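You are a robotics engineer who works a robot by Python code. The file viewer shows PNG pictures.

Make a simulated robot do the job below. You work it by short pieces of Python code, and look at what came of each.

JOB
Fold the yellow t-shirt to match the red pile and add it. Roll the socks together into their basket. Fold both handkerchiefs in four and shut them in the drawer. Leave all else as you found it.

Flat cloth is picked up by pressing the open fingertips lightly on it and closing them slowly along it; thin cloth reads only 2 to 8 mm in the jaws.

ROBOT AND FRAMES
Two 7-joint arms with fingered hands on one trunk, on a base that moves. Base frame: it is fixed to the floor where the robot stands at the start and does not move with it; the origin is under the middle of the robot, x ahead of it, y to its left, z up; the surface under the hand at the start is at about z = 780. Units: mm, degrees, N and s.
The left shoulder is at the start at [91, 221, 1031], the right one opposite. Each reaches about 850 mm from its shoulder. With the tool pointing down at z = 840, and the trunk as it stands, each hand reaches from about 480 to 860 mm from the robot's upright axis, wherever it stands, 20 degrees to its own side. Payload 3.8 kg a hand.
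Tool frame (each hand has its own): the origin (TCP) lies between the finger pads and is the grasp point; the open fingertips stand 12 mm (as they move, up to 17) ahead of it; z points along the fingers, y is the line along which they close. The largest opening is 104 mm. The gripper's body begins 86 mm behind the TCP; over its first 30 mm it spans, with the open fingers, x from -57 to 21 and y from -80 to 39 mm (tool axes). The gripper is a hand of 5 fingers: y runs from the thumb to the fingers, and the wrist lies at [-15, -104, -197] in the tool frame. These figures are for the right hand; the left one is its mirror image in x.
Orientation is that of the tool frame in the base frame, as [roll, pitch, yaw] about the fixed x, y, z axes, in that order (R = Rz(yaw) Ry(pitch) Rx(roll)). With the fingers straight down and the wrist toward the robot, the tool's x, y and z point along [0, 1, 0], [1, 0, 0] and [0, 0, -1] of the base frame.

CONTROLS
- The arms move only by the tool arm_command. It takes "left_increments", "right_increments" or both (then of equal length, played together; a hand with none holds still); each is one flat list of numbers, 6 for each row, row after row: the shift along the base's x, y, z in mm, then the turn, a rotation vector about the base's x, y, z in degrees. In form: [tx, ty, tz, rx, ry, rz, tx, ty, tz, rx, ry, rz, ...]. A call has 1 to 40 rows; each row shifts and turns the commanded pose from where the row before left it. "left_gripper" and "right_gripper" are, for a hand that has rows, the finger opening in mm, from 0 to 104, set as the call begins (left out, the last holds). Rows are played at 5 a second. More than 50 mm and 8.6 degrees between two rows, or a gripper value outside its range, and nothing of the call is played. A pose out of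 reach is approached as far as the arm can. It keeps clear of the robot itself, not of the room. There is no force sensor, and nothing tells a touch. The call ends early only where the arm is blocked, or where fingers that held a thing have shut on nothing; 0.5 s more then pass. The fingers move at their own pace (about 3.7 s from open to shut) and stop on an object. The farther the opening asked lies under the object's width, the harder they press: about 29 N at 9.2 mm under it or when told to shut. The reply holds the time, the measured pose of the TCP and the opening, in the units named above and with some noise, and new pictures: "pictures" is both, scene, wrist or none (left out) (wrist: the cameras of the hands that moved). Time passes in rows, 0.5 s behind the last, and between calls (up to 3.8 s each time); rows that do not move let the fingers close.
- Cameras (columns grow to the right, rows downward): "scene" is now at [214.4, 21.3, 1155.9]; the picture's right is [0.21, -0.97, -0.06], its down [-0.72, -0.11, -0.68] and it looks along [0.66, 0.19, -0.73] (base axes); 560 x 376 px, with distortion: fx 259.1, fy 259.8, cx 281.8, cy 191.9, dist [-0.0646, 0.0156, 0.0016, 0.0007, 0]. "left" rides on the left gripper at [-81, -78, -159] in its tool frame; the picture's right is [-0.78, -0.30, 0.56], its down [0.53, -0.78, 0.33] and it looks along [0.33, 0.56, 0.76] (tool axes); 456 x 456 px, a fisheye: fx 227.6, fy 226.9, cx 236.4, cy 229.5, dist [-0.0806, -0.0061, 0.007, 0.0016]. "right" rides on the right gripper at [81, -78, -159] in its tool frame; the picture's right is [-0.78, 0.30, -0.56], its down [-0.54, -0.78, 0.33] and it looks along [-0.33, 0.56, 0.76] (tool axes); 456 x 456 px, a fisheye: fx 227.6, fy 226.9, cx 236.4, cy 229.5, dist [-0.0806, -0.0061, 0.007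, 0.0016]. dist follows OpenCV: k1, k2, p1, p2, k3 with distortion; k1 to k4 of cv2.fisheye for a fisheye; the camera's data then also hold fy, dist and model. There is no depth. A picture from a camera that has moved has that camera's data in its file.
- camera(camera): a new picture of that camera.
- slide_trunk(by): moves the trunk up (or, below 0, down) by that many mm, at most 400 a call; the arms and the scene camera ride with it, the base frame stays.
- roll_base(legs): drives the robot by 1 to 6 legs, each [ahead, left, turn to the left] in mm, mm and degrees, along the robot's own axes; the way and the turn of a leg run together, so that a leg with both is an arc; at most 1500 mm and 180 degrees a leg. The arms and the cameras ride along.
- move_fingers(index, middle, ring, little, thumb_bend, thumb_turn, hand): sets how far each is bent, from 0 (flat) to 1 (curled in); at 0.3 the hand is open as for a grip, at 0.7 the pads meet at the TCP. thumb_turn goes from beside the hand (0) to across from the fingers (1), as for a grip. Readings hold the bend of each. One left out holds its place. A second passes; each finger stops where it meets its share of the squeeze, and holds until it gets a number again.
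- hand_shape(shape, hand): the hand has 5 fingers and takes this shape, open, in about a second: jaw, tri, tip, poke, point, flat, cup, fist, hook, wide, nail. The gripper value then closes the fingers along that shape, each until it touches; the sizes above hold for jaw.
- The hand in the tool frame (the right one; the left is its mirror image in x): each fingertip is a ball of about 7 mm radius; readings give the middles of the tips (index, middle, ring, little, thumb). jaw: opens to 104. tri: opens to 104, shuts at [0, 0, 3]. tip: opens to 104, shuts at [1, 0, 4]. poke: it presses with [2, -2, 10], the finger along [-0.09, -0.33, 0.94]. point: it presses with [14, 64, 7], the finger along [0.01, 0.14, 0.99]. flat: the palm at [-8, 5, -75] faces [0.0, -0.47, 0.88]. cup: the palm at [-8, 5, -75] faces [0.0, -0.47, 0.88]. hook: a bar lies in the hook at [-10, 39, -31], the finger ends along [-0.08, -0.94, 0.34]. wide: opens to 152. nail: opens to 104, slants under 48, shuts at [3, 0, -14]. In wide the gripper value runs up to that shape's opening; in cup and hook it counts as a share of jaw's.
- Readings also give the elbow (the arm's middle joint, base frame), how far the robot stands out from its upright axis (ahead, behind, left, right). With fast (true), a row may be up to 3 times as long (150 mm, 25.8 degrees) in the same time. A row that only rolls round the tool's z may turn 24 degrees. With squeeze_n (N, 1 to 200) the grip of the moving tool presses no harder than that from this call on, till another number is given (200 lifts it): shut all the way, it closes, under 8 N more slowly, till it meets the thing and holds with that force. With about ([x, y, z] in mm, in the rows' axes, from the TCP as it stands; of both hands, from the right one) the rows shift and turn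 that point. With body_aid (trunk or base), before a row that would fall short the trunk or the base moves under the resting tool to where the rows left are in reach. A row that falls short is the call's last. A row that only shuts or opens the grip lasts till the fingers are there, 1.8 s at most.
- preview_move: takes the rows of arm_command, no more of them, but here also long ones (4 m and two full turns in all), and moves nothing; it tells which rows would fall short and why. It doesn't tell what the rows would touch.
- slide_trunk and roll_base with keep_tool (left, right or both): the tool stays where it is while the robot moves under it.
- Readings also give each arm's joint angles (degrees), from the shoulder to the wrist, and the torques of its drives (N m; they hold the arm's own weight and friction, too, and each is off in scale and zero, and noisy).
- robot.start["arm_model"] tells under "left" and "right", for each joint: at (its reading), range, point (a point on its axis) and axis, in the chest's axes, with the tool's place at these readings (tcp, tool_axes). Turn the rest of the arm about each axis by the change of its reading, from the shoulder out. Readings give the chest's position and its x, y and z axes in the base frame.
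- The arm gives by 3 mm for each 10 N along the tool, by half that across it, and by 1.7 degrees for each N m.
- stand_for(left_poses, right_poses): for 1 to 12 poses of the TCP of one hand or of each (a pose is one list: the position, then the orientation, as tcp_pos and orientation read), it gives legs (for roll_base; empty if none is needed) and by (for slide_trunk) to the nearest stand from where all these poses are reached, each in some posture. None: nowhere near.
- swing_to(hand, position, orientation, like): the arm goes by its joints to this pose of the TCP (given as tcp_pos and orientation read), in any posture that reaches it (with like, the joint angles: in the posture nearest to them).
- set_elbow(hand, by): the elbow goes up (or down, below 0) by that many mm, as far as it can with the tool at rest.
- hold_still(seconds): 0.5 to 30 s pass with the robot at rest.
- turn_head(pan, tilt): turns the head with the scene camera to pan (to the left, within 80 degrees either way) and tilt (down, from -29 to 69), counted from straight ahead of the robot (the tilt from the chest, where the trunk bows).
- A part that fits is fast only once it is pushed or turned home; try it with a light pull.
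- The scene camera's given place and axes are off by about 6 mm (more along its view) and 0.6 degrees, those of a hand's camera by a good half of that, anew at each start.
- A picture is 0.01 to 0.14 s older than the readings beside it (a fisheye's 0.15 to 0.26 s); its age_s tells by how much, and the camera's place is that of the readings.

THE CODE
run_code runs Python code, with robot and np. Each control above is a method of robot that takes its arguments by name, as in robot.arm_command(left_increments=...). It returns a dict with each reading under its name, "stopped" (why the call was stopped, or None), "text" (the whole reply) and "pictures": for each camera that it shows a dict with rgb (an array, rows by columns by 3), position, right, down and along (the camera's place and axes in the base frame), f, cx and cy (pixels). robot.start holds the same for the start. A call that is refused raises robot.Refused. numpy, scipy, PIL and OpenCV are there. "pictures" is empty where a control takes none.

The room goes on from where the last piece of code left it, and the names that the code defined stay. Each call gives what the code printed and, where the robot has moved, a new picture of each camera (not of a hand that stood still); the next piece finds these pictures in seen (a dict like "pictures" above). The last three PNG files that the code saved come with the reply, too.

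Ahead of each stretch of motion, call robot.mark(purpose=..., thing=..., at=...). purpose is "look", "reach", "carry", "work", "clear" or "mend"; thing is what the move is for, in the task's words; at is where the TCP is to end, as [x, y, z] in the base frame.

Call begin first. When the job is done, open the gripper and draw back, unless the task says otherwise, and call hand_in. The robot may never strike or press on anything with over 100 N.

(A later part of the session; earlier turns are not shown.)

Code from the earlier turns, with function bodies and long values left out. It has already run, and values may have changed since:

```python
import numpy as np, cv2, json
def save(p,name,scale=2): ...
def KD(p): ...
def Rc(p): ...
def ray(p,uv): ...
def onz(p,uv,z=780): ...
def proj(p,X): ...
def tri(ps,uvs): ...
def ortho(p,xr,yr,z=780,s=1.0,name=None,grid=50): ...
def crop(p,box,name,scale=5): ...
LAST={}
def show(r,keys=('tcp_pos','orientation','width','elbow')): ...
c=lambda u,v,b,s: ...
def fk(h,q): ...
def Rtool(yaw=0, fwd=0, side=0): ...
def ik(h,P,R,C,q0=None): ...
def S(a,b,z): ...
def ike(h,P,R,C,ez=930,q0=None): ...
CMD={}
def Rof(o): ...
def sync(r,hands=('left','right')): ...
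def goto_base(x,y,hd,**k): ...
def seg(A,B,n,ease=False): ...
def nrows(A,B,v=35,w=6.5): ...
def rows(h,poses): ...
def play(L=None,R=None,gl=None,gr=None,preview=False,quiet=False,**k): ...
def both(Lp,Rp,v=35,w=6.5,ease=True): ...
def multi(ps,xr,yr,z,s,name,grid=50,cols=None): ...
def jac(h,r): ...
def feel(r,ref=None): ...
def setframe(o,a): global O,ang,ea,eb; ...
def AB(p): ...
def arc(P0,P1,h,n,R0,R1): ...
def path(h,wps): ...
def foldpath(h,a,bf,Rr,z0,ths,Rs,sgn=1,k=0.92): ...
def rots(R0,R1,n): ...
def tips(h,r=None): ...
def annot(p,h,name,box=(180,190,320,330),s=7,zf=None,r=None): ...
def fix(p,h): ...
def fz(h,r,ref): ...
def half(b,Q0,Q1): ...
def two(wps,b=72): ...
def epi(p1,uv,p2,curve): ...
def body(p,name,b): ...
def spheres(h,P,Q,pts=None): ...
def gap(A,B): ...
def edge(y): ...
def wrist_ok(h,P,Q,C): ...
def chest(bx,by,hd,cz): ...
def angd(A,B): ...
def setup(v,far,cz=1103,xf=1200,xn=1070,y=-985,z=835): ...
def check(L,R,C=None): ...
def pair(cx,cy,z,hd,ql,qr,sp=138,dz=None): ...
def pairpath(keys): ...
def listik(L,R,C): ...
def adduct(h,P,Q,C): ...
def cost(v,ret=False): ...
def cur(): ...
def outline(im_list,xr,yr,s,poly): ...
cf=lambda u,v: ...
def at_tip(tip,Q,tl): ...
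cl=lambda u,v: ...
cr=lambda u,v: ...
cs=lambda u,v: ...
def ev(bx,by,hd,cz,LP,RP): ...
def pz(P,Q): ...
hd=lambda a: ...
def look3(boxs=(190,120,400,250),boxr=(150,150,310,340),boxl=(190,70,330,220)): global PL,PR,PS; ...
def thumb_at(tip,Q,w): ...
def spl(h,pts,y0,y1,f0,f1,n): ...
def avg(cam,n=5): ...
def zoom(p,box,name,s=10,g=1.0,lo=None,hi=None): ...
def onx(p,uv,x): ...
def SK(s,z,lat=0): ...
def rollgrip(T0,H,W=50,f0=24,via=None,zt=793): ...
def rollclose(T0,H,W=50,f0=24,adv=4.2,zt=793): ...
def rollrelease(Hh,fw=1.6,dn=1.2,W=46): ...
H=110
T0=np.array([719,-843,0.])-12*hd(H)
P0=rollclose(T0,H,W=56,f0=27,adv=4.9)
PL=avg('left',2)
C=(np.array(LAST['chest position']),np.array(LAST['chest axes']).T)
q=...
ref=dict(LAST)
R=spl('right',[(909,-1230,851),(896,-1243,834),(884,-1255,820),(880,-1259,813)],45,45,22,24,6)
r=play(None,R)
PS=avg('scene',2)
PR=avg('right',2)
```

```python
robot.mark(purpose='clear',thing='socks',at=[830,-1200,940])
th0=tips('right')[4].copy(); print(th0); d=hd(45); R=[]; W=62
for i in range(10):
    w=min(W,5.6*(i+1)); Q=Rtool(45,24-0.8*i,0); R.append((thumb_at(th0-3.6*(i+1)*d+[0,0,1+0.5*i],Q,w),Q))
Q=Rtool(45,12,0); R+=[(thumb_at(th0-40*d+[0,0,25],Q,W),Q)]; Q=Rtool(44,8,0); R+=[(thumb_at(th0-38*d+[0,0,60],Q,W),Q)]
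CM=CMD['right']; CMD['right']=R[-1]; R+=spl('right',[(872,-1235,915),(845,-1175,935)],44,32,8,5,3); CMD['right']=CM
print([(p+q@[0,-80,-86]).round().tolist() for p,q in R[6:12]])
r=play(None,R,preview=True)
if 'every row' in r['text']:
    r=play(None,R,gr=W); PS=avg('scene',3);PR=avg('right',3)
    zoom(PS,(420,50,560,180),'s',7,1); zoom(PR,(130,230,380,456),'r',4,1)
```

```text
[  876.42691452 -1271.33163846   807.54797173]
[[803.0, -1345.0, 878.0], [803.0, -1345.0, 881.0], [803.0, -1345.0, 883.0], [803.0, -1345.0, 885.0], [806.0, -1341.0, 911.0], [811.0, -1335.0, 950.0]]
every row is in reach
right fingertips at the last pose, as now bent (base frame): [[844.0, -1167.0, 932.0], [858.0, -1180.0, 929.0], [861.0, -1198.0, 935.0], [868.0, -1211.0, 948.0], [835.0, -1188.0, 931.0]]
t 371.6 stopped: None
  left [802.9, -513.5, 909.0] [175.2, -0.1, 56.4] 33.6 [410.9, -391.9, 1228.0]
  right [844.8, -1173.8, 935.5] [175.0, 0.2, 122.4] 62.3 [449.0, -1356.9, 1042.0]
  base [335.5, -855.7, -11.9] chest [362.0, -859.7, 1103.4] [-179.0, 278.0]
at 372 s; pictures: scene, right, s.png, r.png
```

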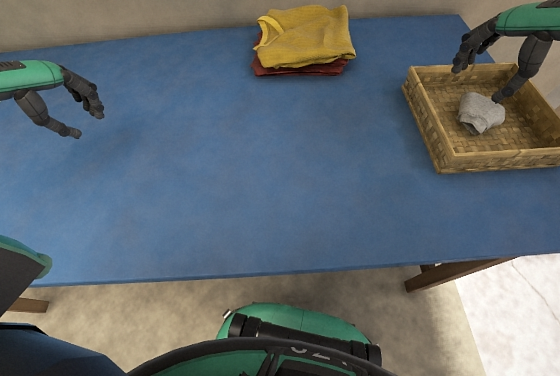

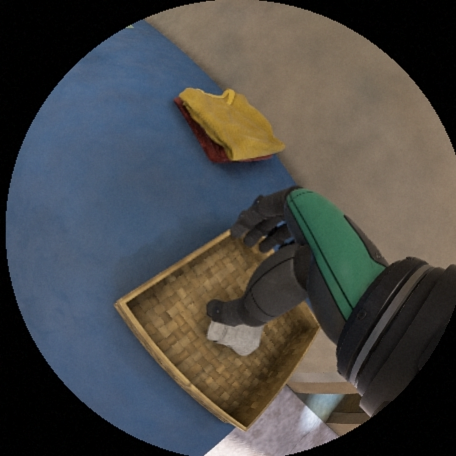

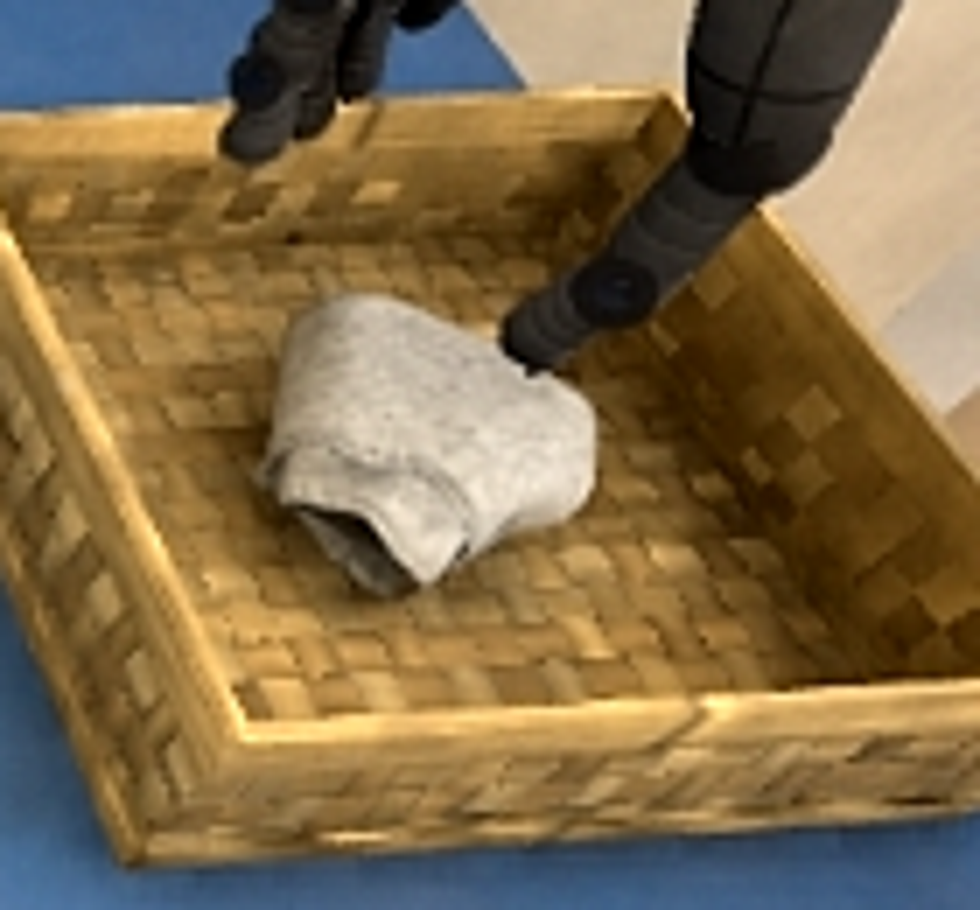

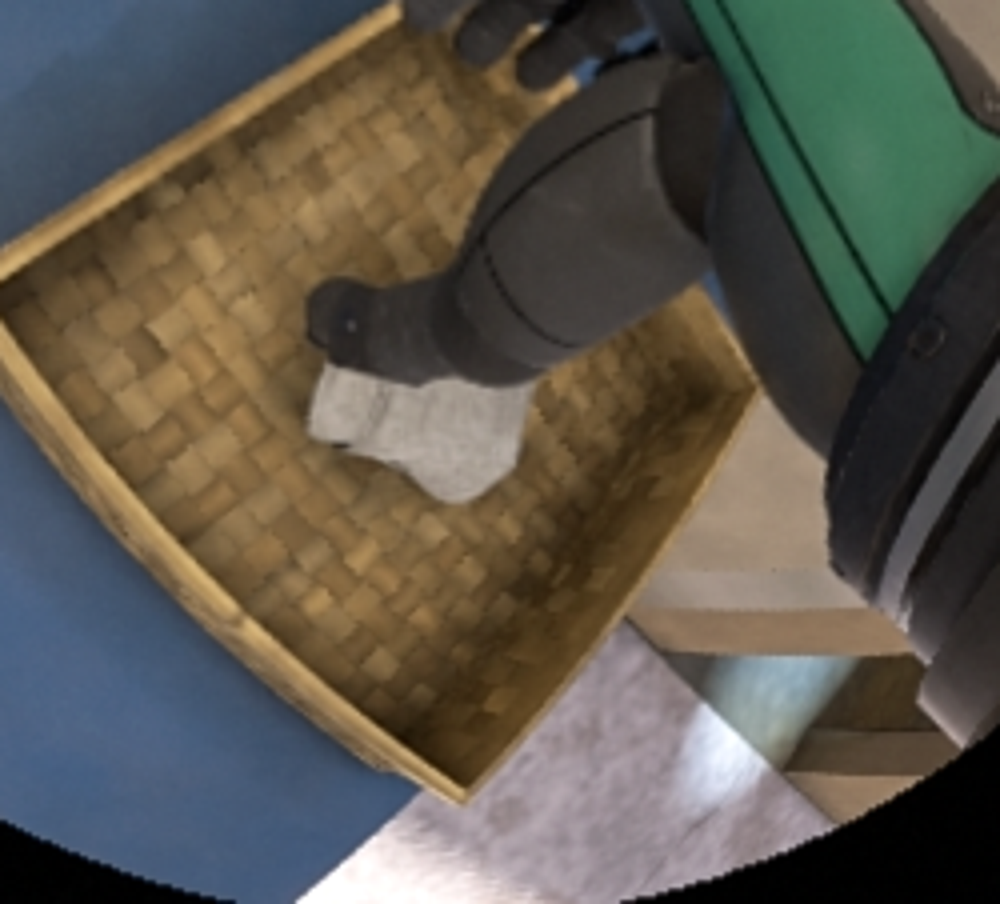

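```python
def F1(xf,xn,yl,yr,th=1.5):
    out={'left':[],'right':[]}
    for h,y,s in(('left',yl-17,-1),('right',yr+17,1)):
        out[h]=[([xf-22,y,794],Rtool(th+10*s,1,0)),([(xf+xn)/2,y,905],Rtool(th+10*s,18,0)),([xn+22,y,803],Rtool(th+10*s,32,0))]
    return out
PK=F1(818,560,168,-88)
print(robot.stand_for(left_poses=[pz(*x) for x in PK['left']],right_poses=[pz(*x) for x in PK['right']])['text'])
for bx,cz in[(70,1103),(110,1103),(110,1160)]:
    ev(bx,38,1.5,cz,PK['left'],PK['right'])
print([round(gap(spheres('left',np.array(a[0]),a[1]),spheres('right',np.array(b[0]),b[1]))) for a,b in zip(PK['left'],PK['right'])])
# second fold, hands in tandem
for far in('right','left'):
  for yl,yr in[(-90,90),(-75,105),(-105,75),(-80,80),(-100,100)]:
    gs=[]
    for f in(0,15,30):
        xr,xl=(672,578) if far=='right' else (578,672)
        gs.append(round(gap(spheres('left',np.array([xl,0,800.]),Rtool(yl,f,0)),spheres('right',np.array([xr,0,800.]),Rtool(yr,-f,0)))))
    print(far,yl,yr,gs)
```

```text
legs: [[-225.0, 600.0, 0.0], [0.0, 0.0, 15.0]]
by: 0.0
--- 70 38 1.5 1103
l [796, 151, 794] [-63. 144.  54.  87.  67. -31.  61.] e 88 w 41 ad -15 el [ 374.  419. 1145.]
l [689.0, 151, 905] [-59. 137.  61. 109.  40. -48.  84.] e 0 w 207 ad -41 el [ 351.  445. 1161.]
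l [582, 151, 803] [-63. 141.  37. 129.  -9. -70. 127.] e 0 w 291 ad -51 el [ 363.  437. 1136.]
r [796, -71, 794] [ 79.  24. -67.  61.  49. -56.  28.] e 0 w 51 ad -20 el [ 406. -269.  998.]
r [689.0, -71, 905] [ 71.  48. -60. 112.  32. -65.  52.] e 0 w 217 ad -47 el [ 341. -376.  998.]
r [582, -71, 803] [ 44.  60. -67. 130. -16. -57.  81.] e 0 w 300 ad -56 el [ 252. -417.  958.]
--- 110 38 1.5 1103
l [796, 151, 794] [-63. 144.  54.  90.  64. -34.  65.] e 62 w 79 ad -23 el [ 414.  419. 1145.]
l [689.0, 151, 905] [-57. 133.  61. 118.  37. -53.  87.] e 0 w 246 ad -46 el [ 376.  461. 1162.]
l [582, 151, 803] [-63. 140.  35. 135. -11. -76. 128.] e 0 w 323 ad -54 el [ 401.  440. 1135.]
r [796, -71, 794] [ 74.  31. -65.  76.  45. -61.  34.] e 0 w 90 ad -28 el [ 427. -301.  984.]
r [689.0, -71, 905] [ 67.  52. -58. 121.  30. -68.  55.] e 0 w 257 ad -51 el [ 363. -390.  994.]
r [582, -71, 803] [ 41.  63. -69. 137. -21. -61.  84.] e 0 w 332 ad -59 el [ 277. -427.  964.]
--- 110 38 1.5 1160
l [796, 151, 794] [-63. 144.  32.  88. 161.   6. -29.] e 140 w 48 ad -16 el [ 390.  425. 1211.]
l [689.0, 151, 905] [-48. 144.  23. 113. 161.  31. -29.] e 84 w 219 ad -43 el [ 367.  428. 1268.]
l [582, 151, 803] [-63. 144.  23. 129. 161.  68. -40.] e 41 w 271 ad -49 el [ 388.  429. 1209.]
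r [796, -71, 794] [ 68.  25. -67.  64.  44. -52.  31.] e 0 w 57 ad -22 el [ 413. -276. 1028.]
r [689.0, -71, 905] [ 57.  49. -60. 114.  23. -61.  55.] e 0 w 229 ad -48 el [ 340. -381. 1028.]
r [582, -71, 803] [ 31.  57. -68. 126. -29. -54.  87.] e 0 w 278 ad -54 el [ 253. -410.  993.]
[27, 41, 51]
right -90 90 [6, 6, 6]
right -75 105 [11, 11, 10]
right -105 75 [1, 1, 2]
right -80 80 [7, 15, 23]
right -100 100 [5, -3, -11]
left -90 90 [6, 6, 6]
left -75 105 [1, 1, 2]
left -105 75 [11, 11, 10]
left -80 80 [7, -1, -9]
left -100 100 [5, 14, 22]
at 372 s; pictures: scene
```

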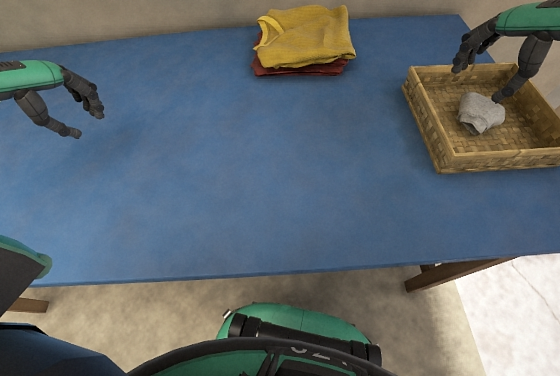

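```python
robot.mark(purpose='reach',thing='pink handkerchief',at=[796,151,830])
bx,by,bh=LAST['robot x, y, heading']; a=np.radians(1.5); dv=np.array([100-bx,38-by])
r=robot.roll_base(legs=[[0,0,float(1.5-bh)],[float(dv@[np.cos(a),np.sin(a)]),float(dv@[-np.sin(a),np.cos(a)]),0]]); show(r); sync(r)
r=robot.turn_head(pan=0,tilt=36); PS=avg('scene',3); save(PS,'s')
ortho(PS,(480,1200),(-250,330),z=781,s=1.5,name='o'); print(LAST['left_joint angles'],LAST['right_joint angles'])
```

```text
t 378.4 stopped: None
  left [458.6, 500.5, 908.6] [175.2, -0.1, 70.8] 33.6 [48.9, 519.9, 1228.2]
  right [664.1, -129.1, 935.5] [175.1, 0.2, 136.8] 62.3 [326.0, -405.1, 1042.1]
  base [90.8, 52.2, 2.4] chest [117.8, 55.8, 1103.3] [-179.0, 278.0]
[50.9, 127.6, -58.2, 124.6, 137.1, -28.0, -41.4] [75.5, 62.1, -53.6, 103.5, 86.9, -63.6, -8.6]
at 380 s; pictures: scene, right, left, s.png, o.png
```

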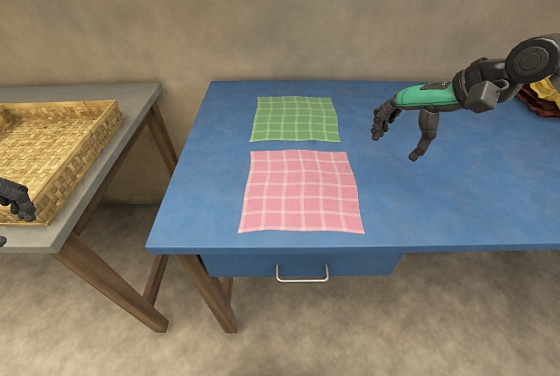

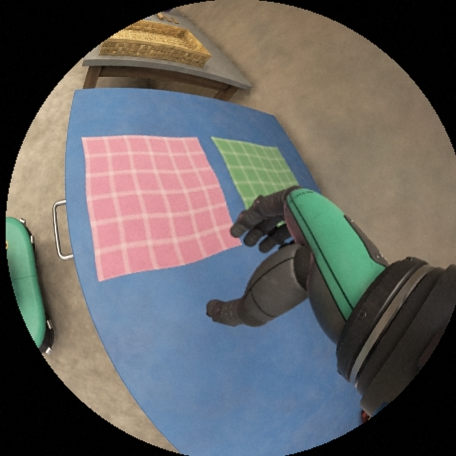

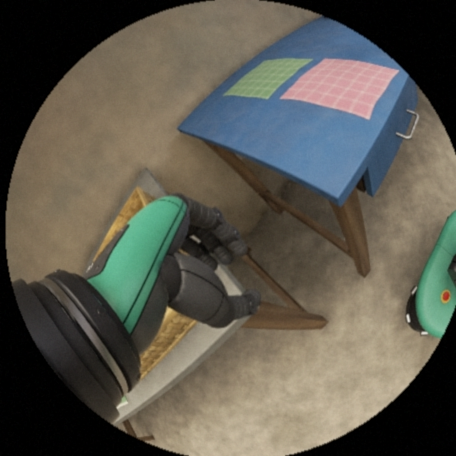

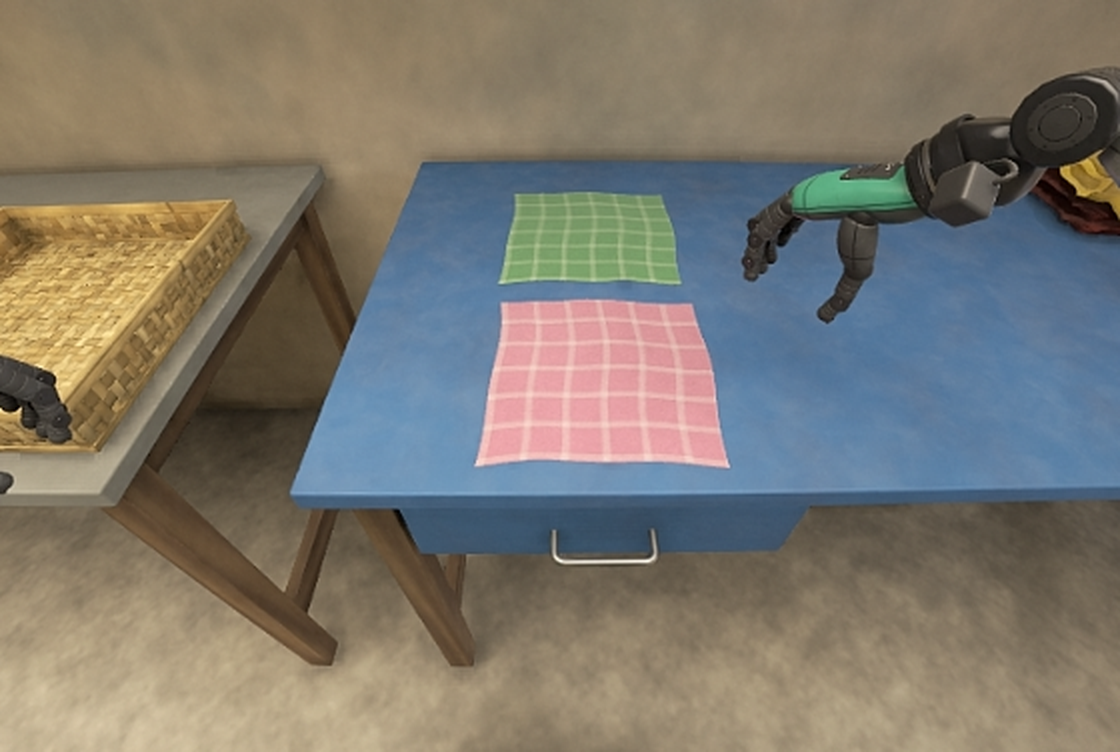

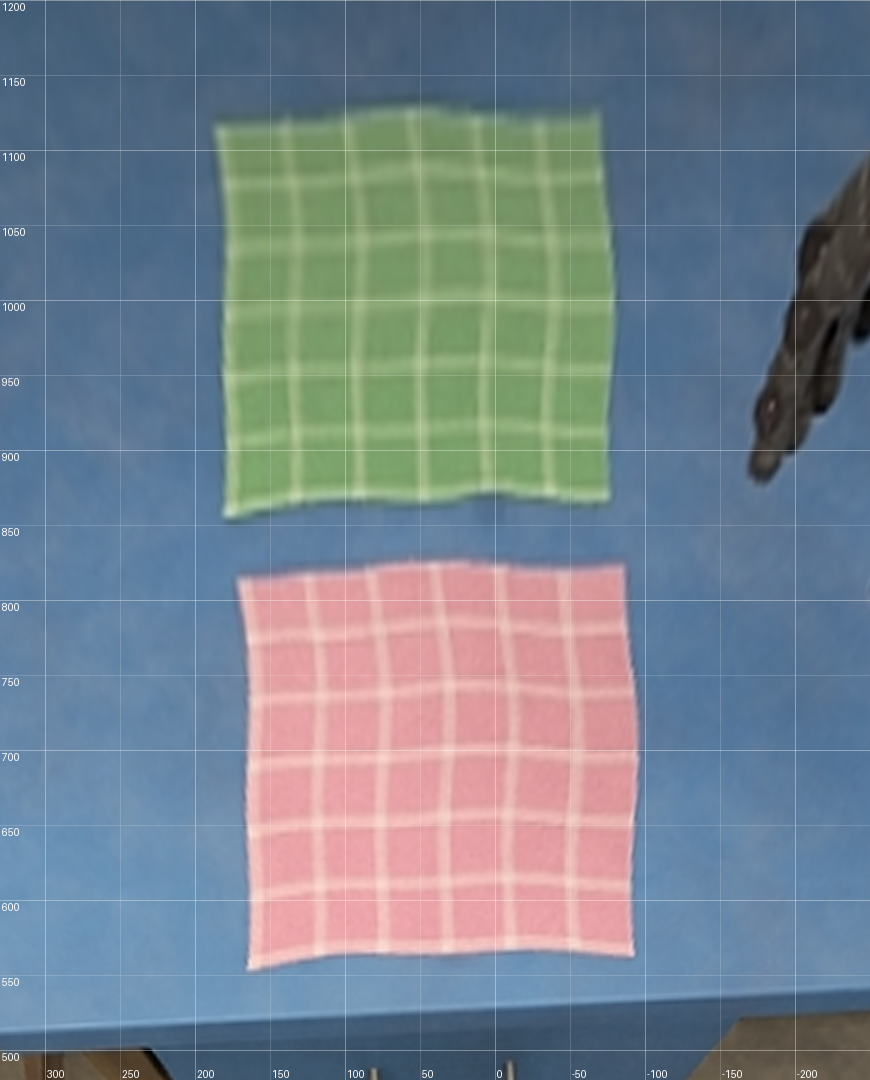

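```python
PR=avg('right',3)
r=robot.set_elbow(hand='left',by=-230); show(r); sync(r); print(r['left_joint angles'])
def corners(p,col,xr,yr,z=781,s=3):
    im=ortho(p,xr,yr,z=z,s=s).astype(float); 
    m=(im[...,0]-im[...,2]>0) if col=='pink' else (im[...,1]-im[...,2]>8)
    m&=im.sum(2)>150
    n,lab,st,_=cv2.connectedComponentsWithStats(m.astype(np.uint8)); k=1+np.argmax(st[1:,4]); v,u=np.nonzero(lab==k)
    X=xr[1]-(v+.5)/s; Y=yr[1]-(u+.5)/s; out={}
    for nme,(a,b) in dict(FL=(1,1),FR=(1,-1),NL=(-1,1),NR=(-1,-1)).items():
        i=np.argmax(a*X+b*Y); out[nme]=(round(X[i],1),round(Y[i],1))
    return out,round(len(X)/s/s)
for p in(PS,PR): print(corners(p,'pink',(540,845),(-130,210)))
multi([PS,PR],(520,860),(-130,210),781,2.2,'m')
```

```text
t 382.1 stopped: None
  left [458.8, 499.7, 908.8] [175.2, 0.1, 70.9] 33.6 [36.0, 531.0, 999.2]
  right [664.1, -130.3, 935.7] [175.0, 0.1, 136.8] 62.3 [326.1, -404.1, 1041.0]
  base [90.9, 52.1, 2.4] chest [117.7, 54.8, 1103.9] [-179.0, 278.0]
[140.7, 123.6, -115.1, 124.5, 90.4, -68.8, -18.2]
({'FL': (np.float64(812.8), np.float64(168.5)), 'FR': (np.float64(821.8), np.float64(-83.2)), 'NL': (np.float64(554.8), np.float64(163.2)), 'NR': (np.float64(563.8), np.float64(-90.8))}, 66155)
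({'FL': (np.float64(817.5), np.float64(173.5)), 'FR': (np.float64(829.5), np.float64(-81.5)), 'NL': (np.float64(558.8), np.float64(163.8)), 'NR': (np.float64(565.8), np.float64(-90.2))}, 67674)
at 382 s; pictures: scene, m.png
```

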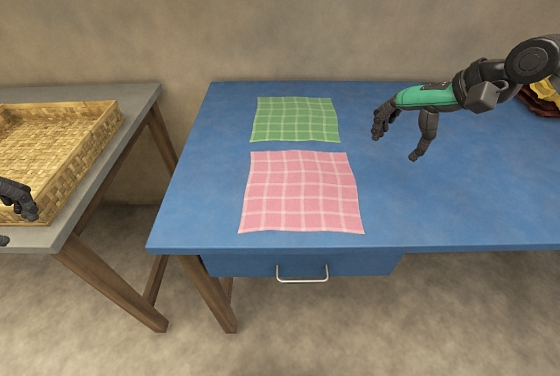

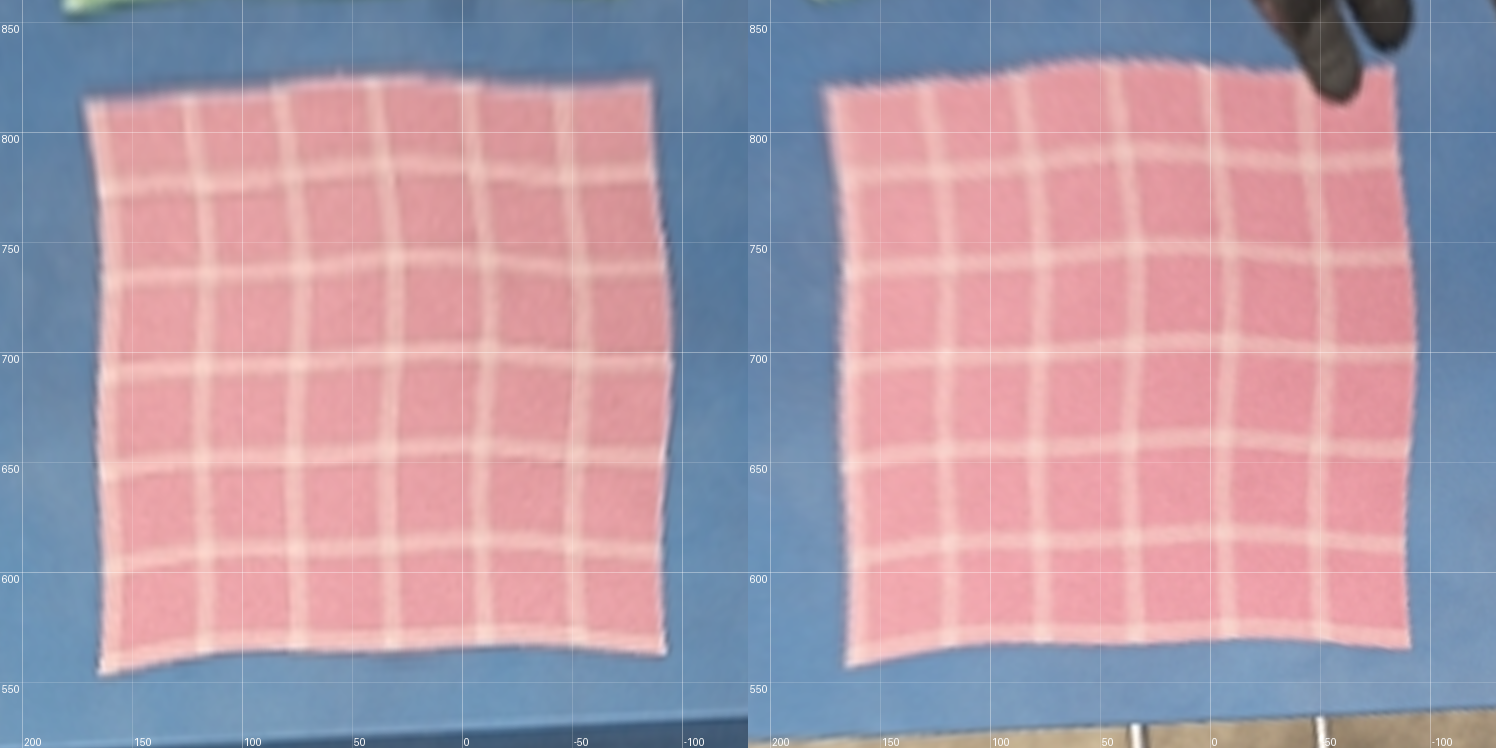

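```python
QL=Rtool(-7,1,0); QR=Rtool(11,1,0)
L=path('left',[([600,330,905],Rtool(-14,3,0),5),([770,170,862],Rtool(-8,1,0),5),([794,154,820],QL,2)])
R=path('right',[([730,-95,895],Rtool(28,3,0),5),([792,-72,858],Rtool(14,1,0),5),([803,-68,820],QR,2)])
check(L,R); r=play(L,R,preview=True)
if 'every row' in r['text']:
    r=play(L,R,gl=26,gr=26,pictures='both'); print(r['left_joint angles'])
    PL=avg('left',2);PR=avg('right',2)
    annot(PL,'left','l',box=(170,200,320,350),s=6,zf=781);annot(PR,'right','r',box=(150,200,300,350),s=6,zf=781)
    multi([PL,PR],(520,860),(-130,210),781,2.2,'m')
    for p in(PL,PR): print(corners(p,'pink',(540,845),(-130,210)))
```

```text
gaps [508, 454, 400, 346, 293, 243, 195, 146, 98, 51, 37, 23] min elbow z [1016 1004] ik err 0
every row is in reach
left fingertips at the last pose, as now bent (base frame): [[816.0, 146.0, 817.0], [818.0, 163.0, 817.0], [821.0, 178.0, 821.0], [824.0, 193.0, 833.0], [770.0, 157.0, 817.0]]
right fingertips at the last pose, as now bent (base frame): [[839.0, -54.0, 817.0], [842.0, -71.0, 817.0], [846.0, -86.0, 821.0], [850.0, -101.0, 833.0], [765.0, -75.0, 817.0]]
t 385.1 stopped: None
  left [793.6, 153.7, 820.7] [179.0, -0.4, 82.6] 25.8 [429.2, 360.1, 1111.2]
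  right [802.9, -67.3, 820.3] [179.2, -0.2, 101.1] 25.2 [421.2, -277.1, 1002.9]
  base [90.8, 52.1, 2.4] chest [117.6, 54.8, 1103.4] [-179.0, 278.0]
[107.2, 19.1, -114.8, 64.8, 75.6, -42.5, 49.0]
({'FL': (np.float64(827.2), np.float64(209.8)), 'FR': (np.float64(825.8), np.float64(-83.8)), 'NL': (np.float64(597.8), np.float64(167.5)), 'NR': (np.float64(734.5), np.float64(-91.2))}, 46695)
({'FL': (np.float64(815.8), np.float64(175.8)), 'FR': (np.float64(827.5), np.float64(-82.5)), 'NL': (np.float64(717.2), np.float64(168.5)), 'NR': (np.float64(601.2), np.float64(-89.5))}, 47520)
at 385 s; pictures: scene, right, left, l.png, r.png, m.png
```

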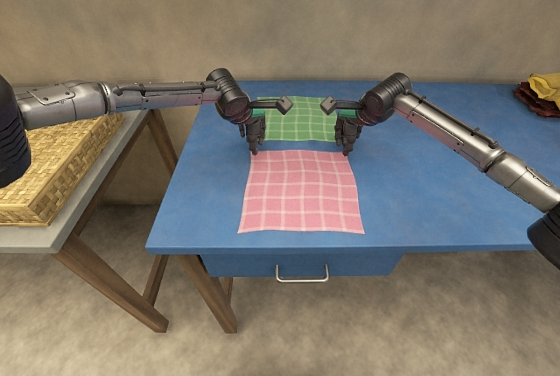

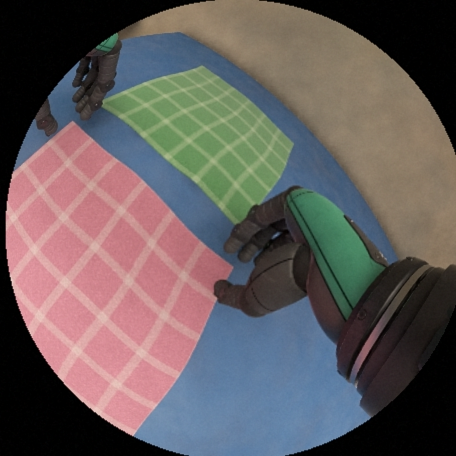

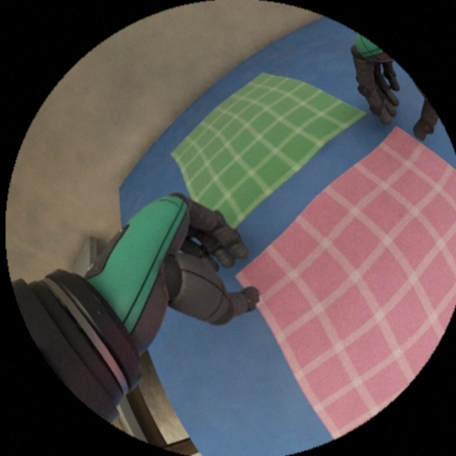

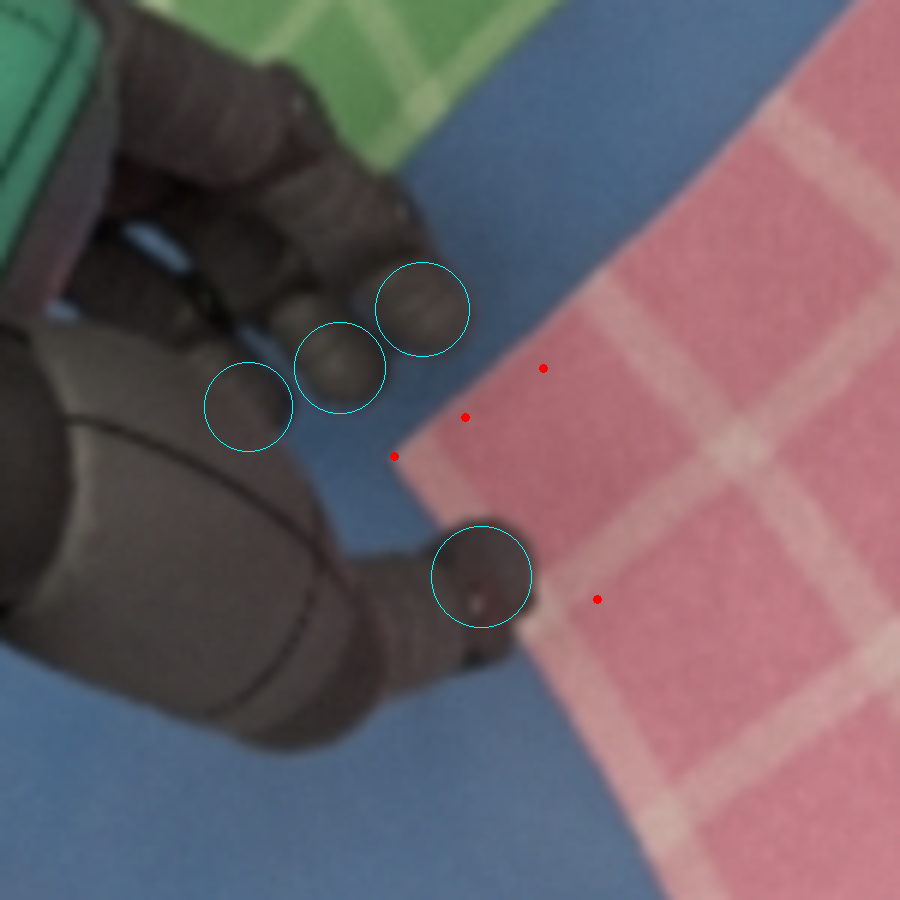

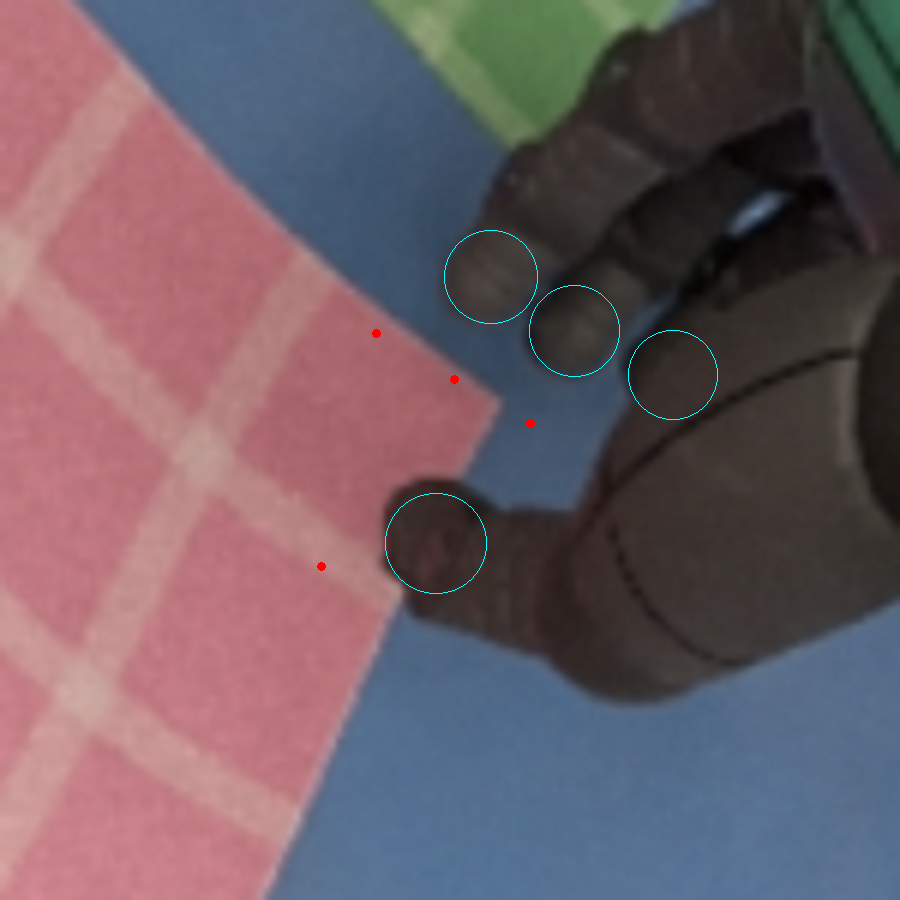

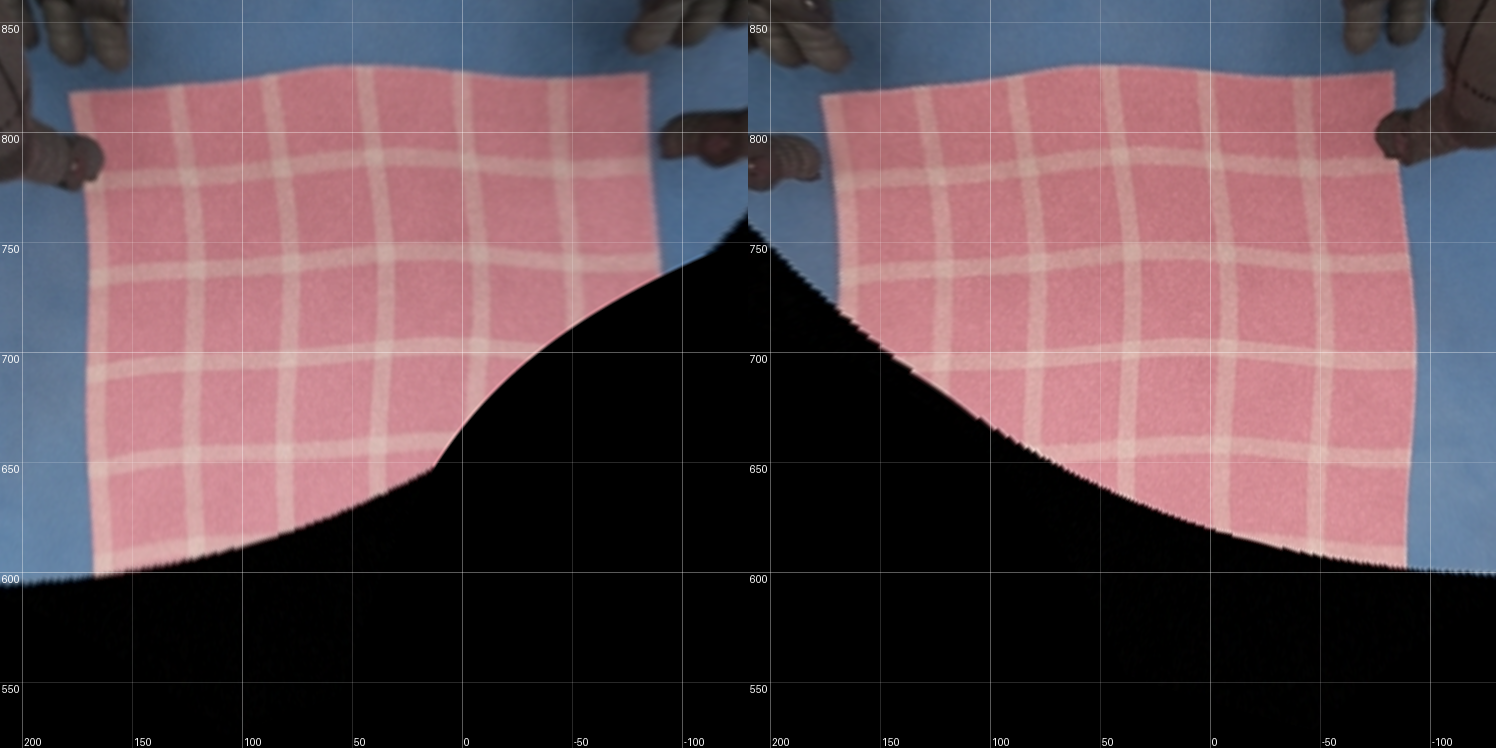

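```python
ref=dict(LAST); PLp=np.array([794.5,157,789.]); PRp=np.array([800.5,-67,792.5])
L=path('left',[(PLp+[0,0,11],QL,1),(PLp,QL,2)]); R=path('right',[(PRp+[0,0,11],QR,1),(PRp,QR,2)])
r=play(L,R,pictures='wrist'); feel(r,ref)
annot(fix(r['pictures']['left'],'left'),'left','l',box=(190,210,310,330),s=6);annot(fix(r['pictures']['right'],'right'),'right','r',box=(160,200,280,320),s=6)
```

```text
t 386.2 stopped: None
  left [794.2, 156.8, 796.3] [178.6, -0.3, 82.7] 26.4 [429.9, 356.9, 1096.0]
  right [800.3, -66.3, 797.7] [178.9, -0.2, 101.0] 25.8 [417.9, -274.0, 992.9]
  base [90.8, 52.1, 2.4] chest [115.6, 54.7, 1103.8] [-179.0, 278.0]
left cmd [794.5 157.  789. ] err [-0.3 -0.2  7.3] w 26.4 tipz [  3.    3.9   0.  -12.4   3.1] tau [8.45, -1.34, 3.11, -0.92, 0.14, -0.27, -0.14] F~[-0.3  0.6  9.8]
right cmd [800.5 -67.  792.5] err [-0.2  0.7  5.2] w 25.8 tipz [  4.2   4.3   0.2 -12.1   3. ] tau [11.85, 1.27, 3.58, 2.26, -0.11, -0.03, -0.14] F~[ 1.3 -0.5  5.8]
at 386 s; pictures: scene, right, left, l.png, r.png
```

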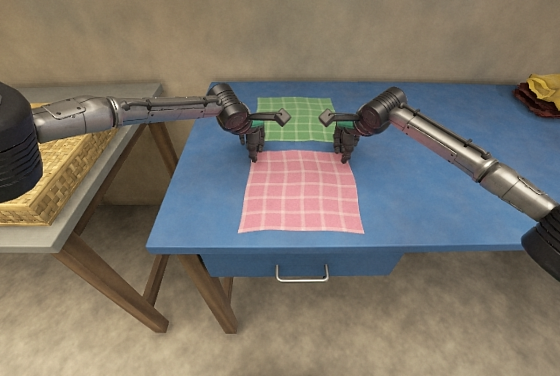

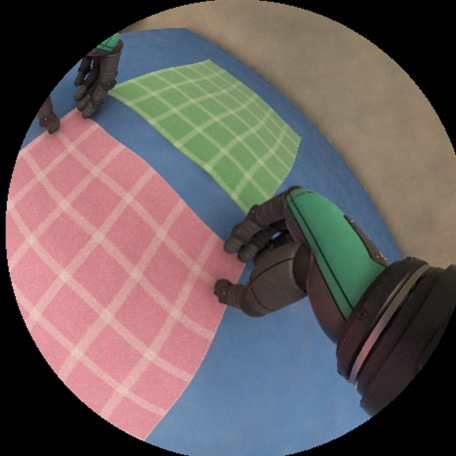

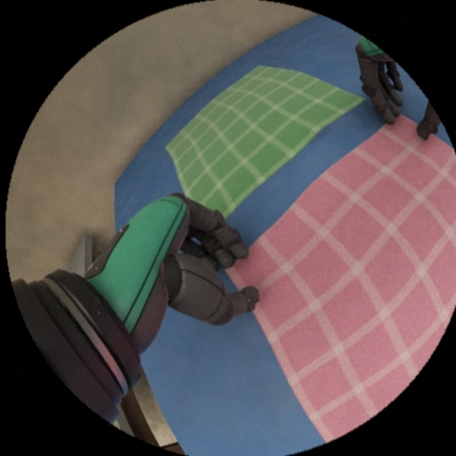

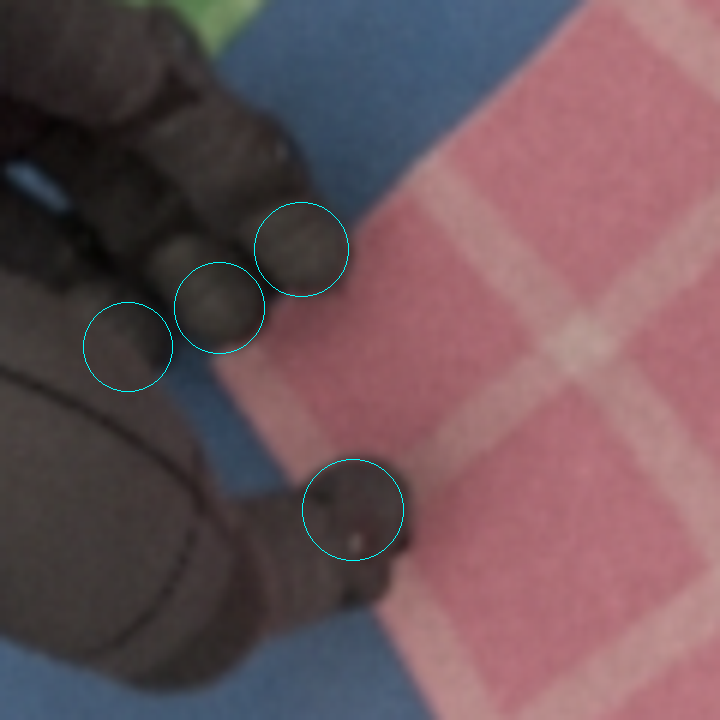

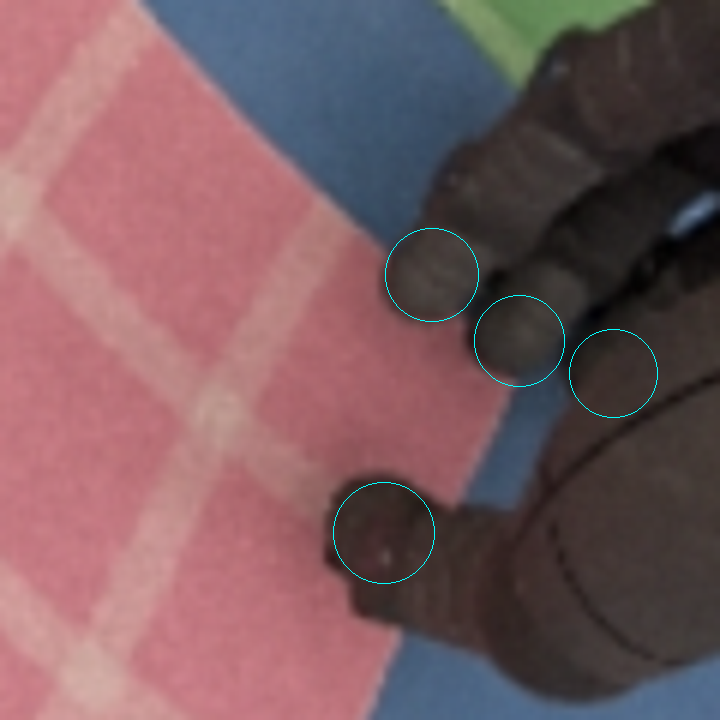

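```python
PL1=PLp+[0,0,3.5]-11*hd(-7); PR1=PRp+[0,0,1]-11*hd(11)
L=path('left',[(PL1,QL,5),(PL1,QL,2)]); R=path('right',[(PR1,QR,5),(PR1,QR,2)])
r=play(L,R,gl=0,gr=0,quiet=True); feel(r,ref)
robot.mark(purpose='work',thing='pink handkerchief',at=[585,150,803])
L=path('left',[(PL1+[-2,0,18],Rtool(-7,3,0),1),(PL1+[-9,-1,40],Rtool(-7,6,0),1)]); R=path('right',[(PR1+[-2,0,18],Rtool(11,3,0),1),(PR1+[-9,1,40],Rtool(11,6,0),1)])
r=play(L,R); PS=avg('scene',2);PL=avg('left',2);PR=avg('right',2)
crop(PS,(210,100,400,250),'s',5);crop(PL,(170,170,400,400),'l',4);crop(PR,(70,170,300,400),'r',4)
```

```text
left cmd [783.6 158.3 792.5] err [-0.3  0.2  3.8] w 0.0 tipz [  3.4   1.7   0.7 -11.5   0.9] tau [11.21, -0.32, 4.92, -1.32, -0.02, 0.13, 0.02] F~[-0.3  0.2  5.2]
right cmd [789.7 -69.1 793.5] err [-0.7  2.   3.9] w 0.0 tipz [  3.7   4.9   0.7 -12.4   3.4] tau [12.76, 2.69, 4.43, 2.15, -0.55, 0.5, -0.13] F~[-2.1  0.2  5.5]
t 390.0 stopped: None
  left [773.6, 157.6, 832.8] [174.1, -0.2, 83.1] 0.0 [416.1, 391.1, 1127.1]
  right [780.2, -67.2, 834.4] [173.9, -0.1, 101.0] 0.0 [401.8, -309.9, 998.8]
  base [90.9, 52.1, 2.4] chest [118.1, 54.8, 1103.3] [-179.0, 278.0]
at 390 s; pictures: scene, right, left, s.png, l.png, r.png
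```

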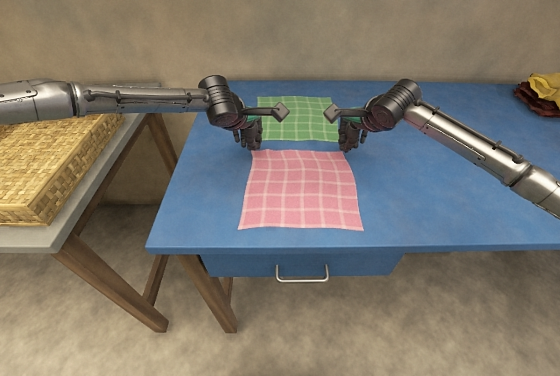

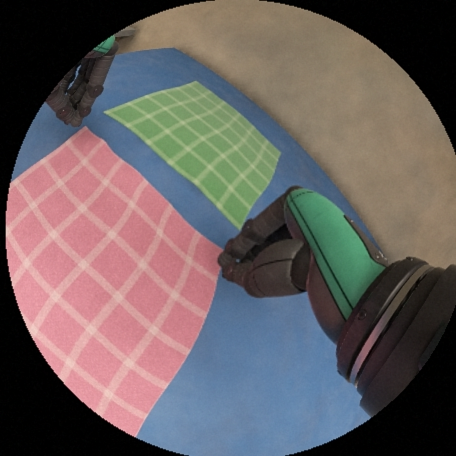

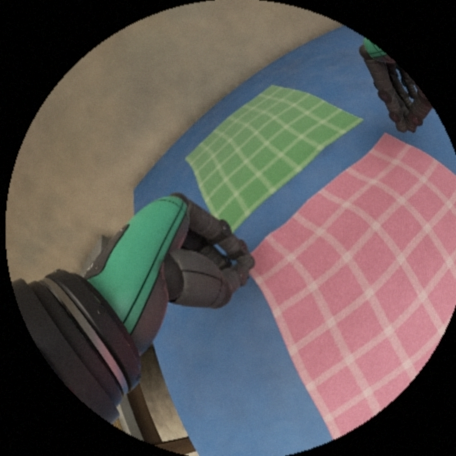

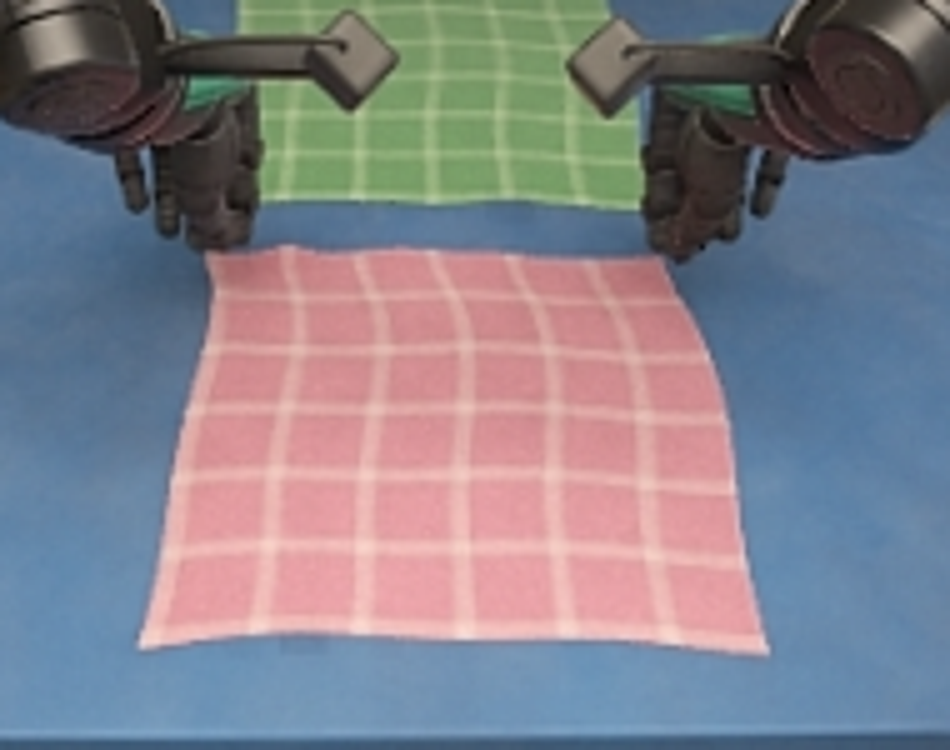

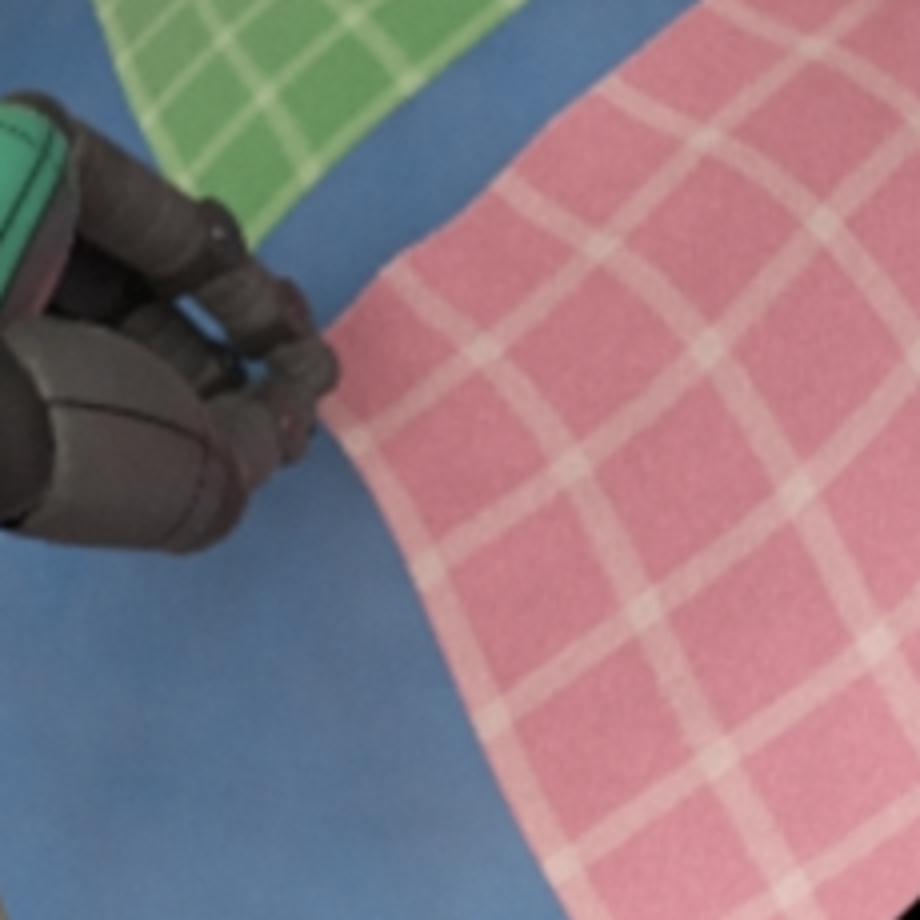

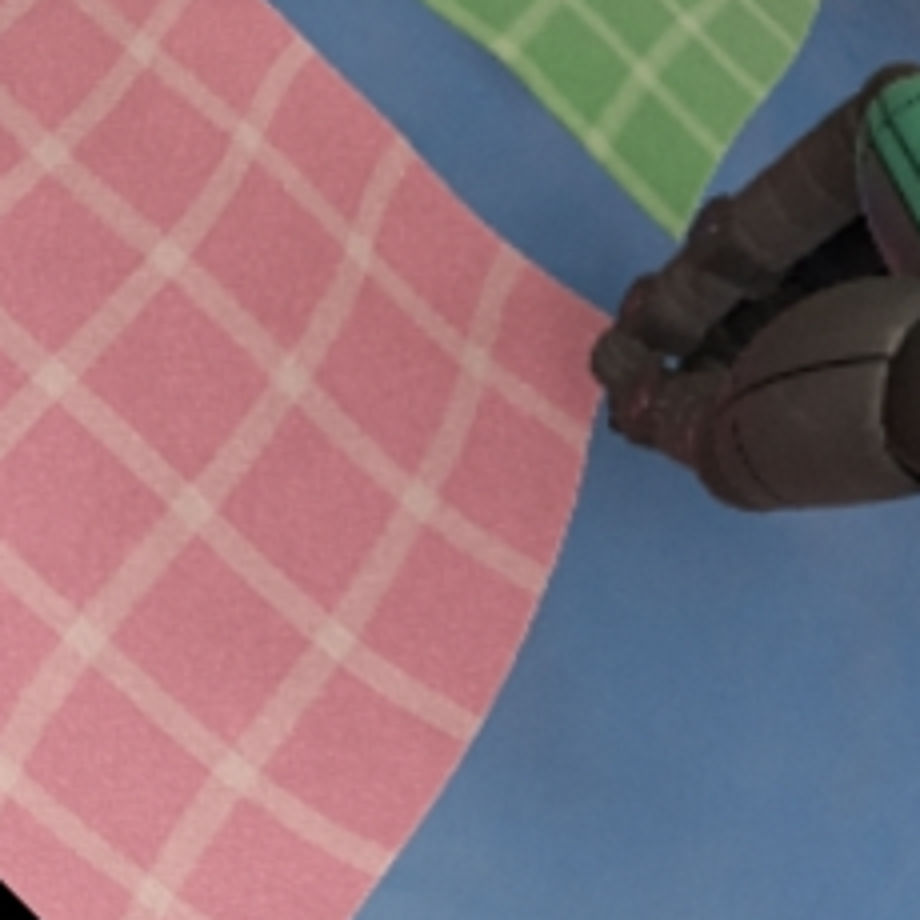

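```python
multi([PL,PR],(720,860),(-130,210),782,2.4,'m',grid=10)
for p in(PS,PL,PR): print(corners(p,'pink',(540,845),(-130,200),z=782))
```

```text
({'FL': (np.float64(844.8), np.float64(178.8)), 'FR': (np.float64(824.8), np.float64(-75.5)), 'NL': (np.float64(562.2), np.float64(163.8)), 'NR': (np.float64(570.8), np.float64(-90.2))}, 63908)
({'FL': (np.float64(844.8), np.float64(182.8)), 'FR': (np.float64(829.2), np.float64(-72.8)), 'NL': (np.float64(583.8), np.float64(167.5)), 'NR': (np.float64(719.2), np.float64(-90.8))}, 49999)
({'FL': (np.float64(819.8), np.float64(171.5)), 'FR': (np.float64(821.2), np.float64(-80.5)), 'NL': (np.float64(692.2), np.float64(168.2)), 'NR': (np.float64(584.8), np.float64(-89.2))}, 51492)
at 390 s; pictures: m.png
```

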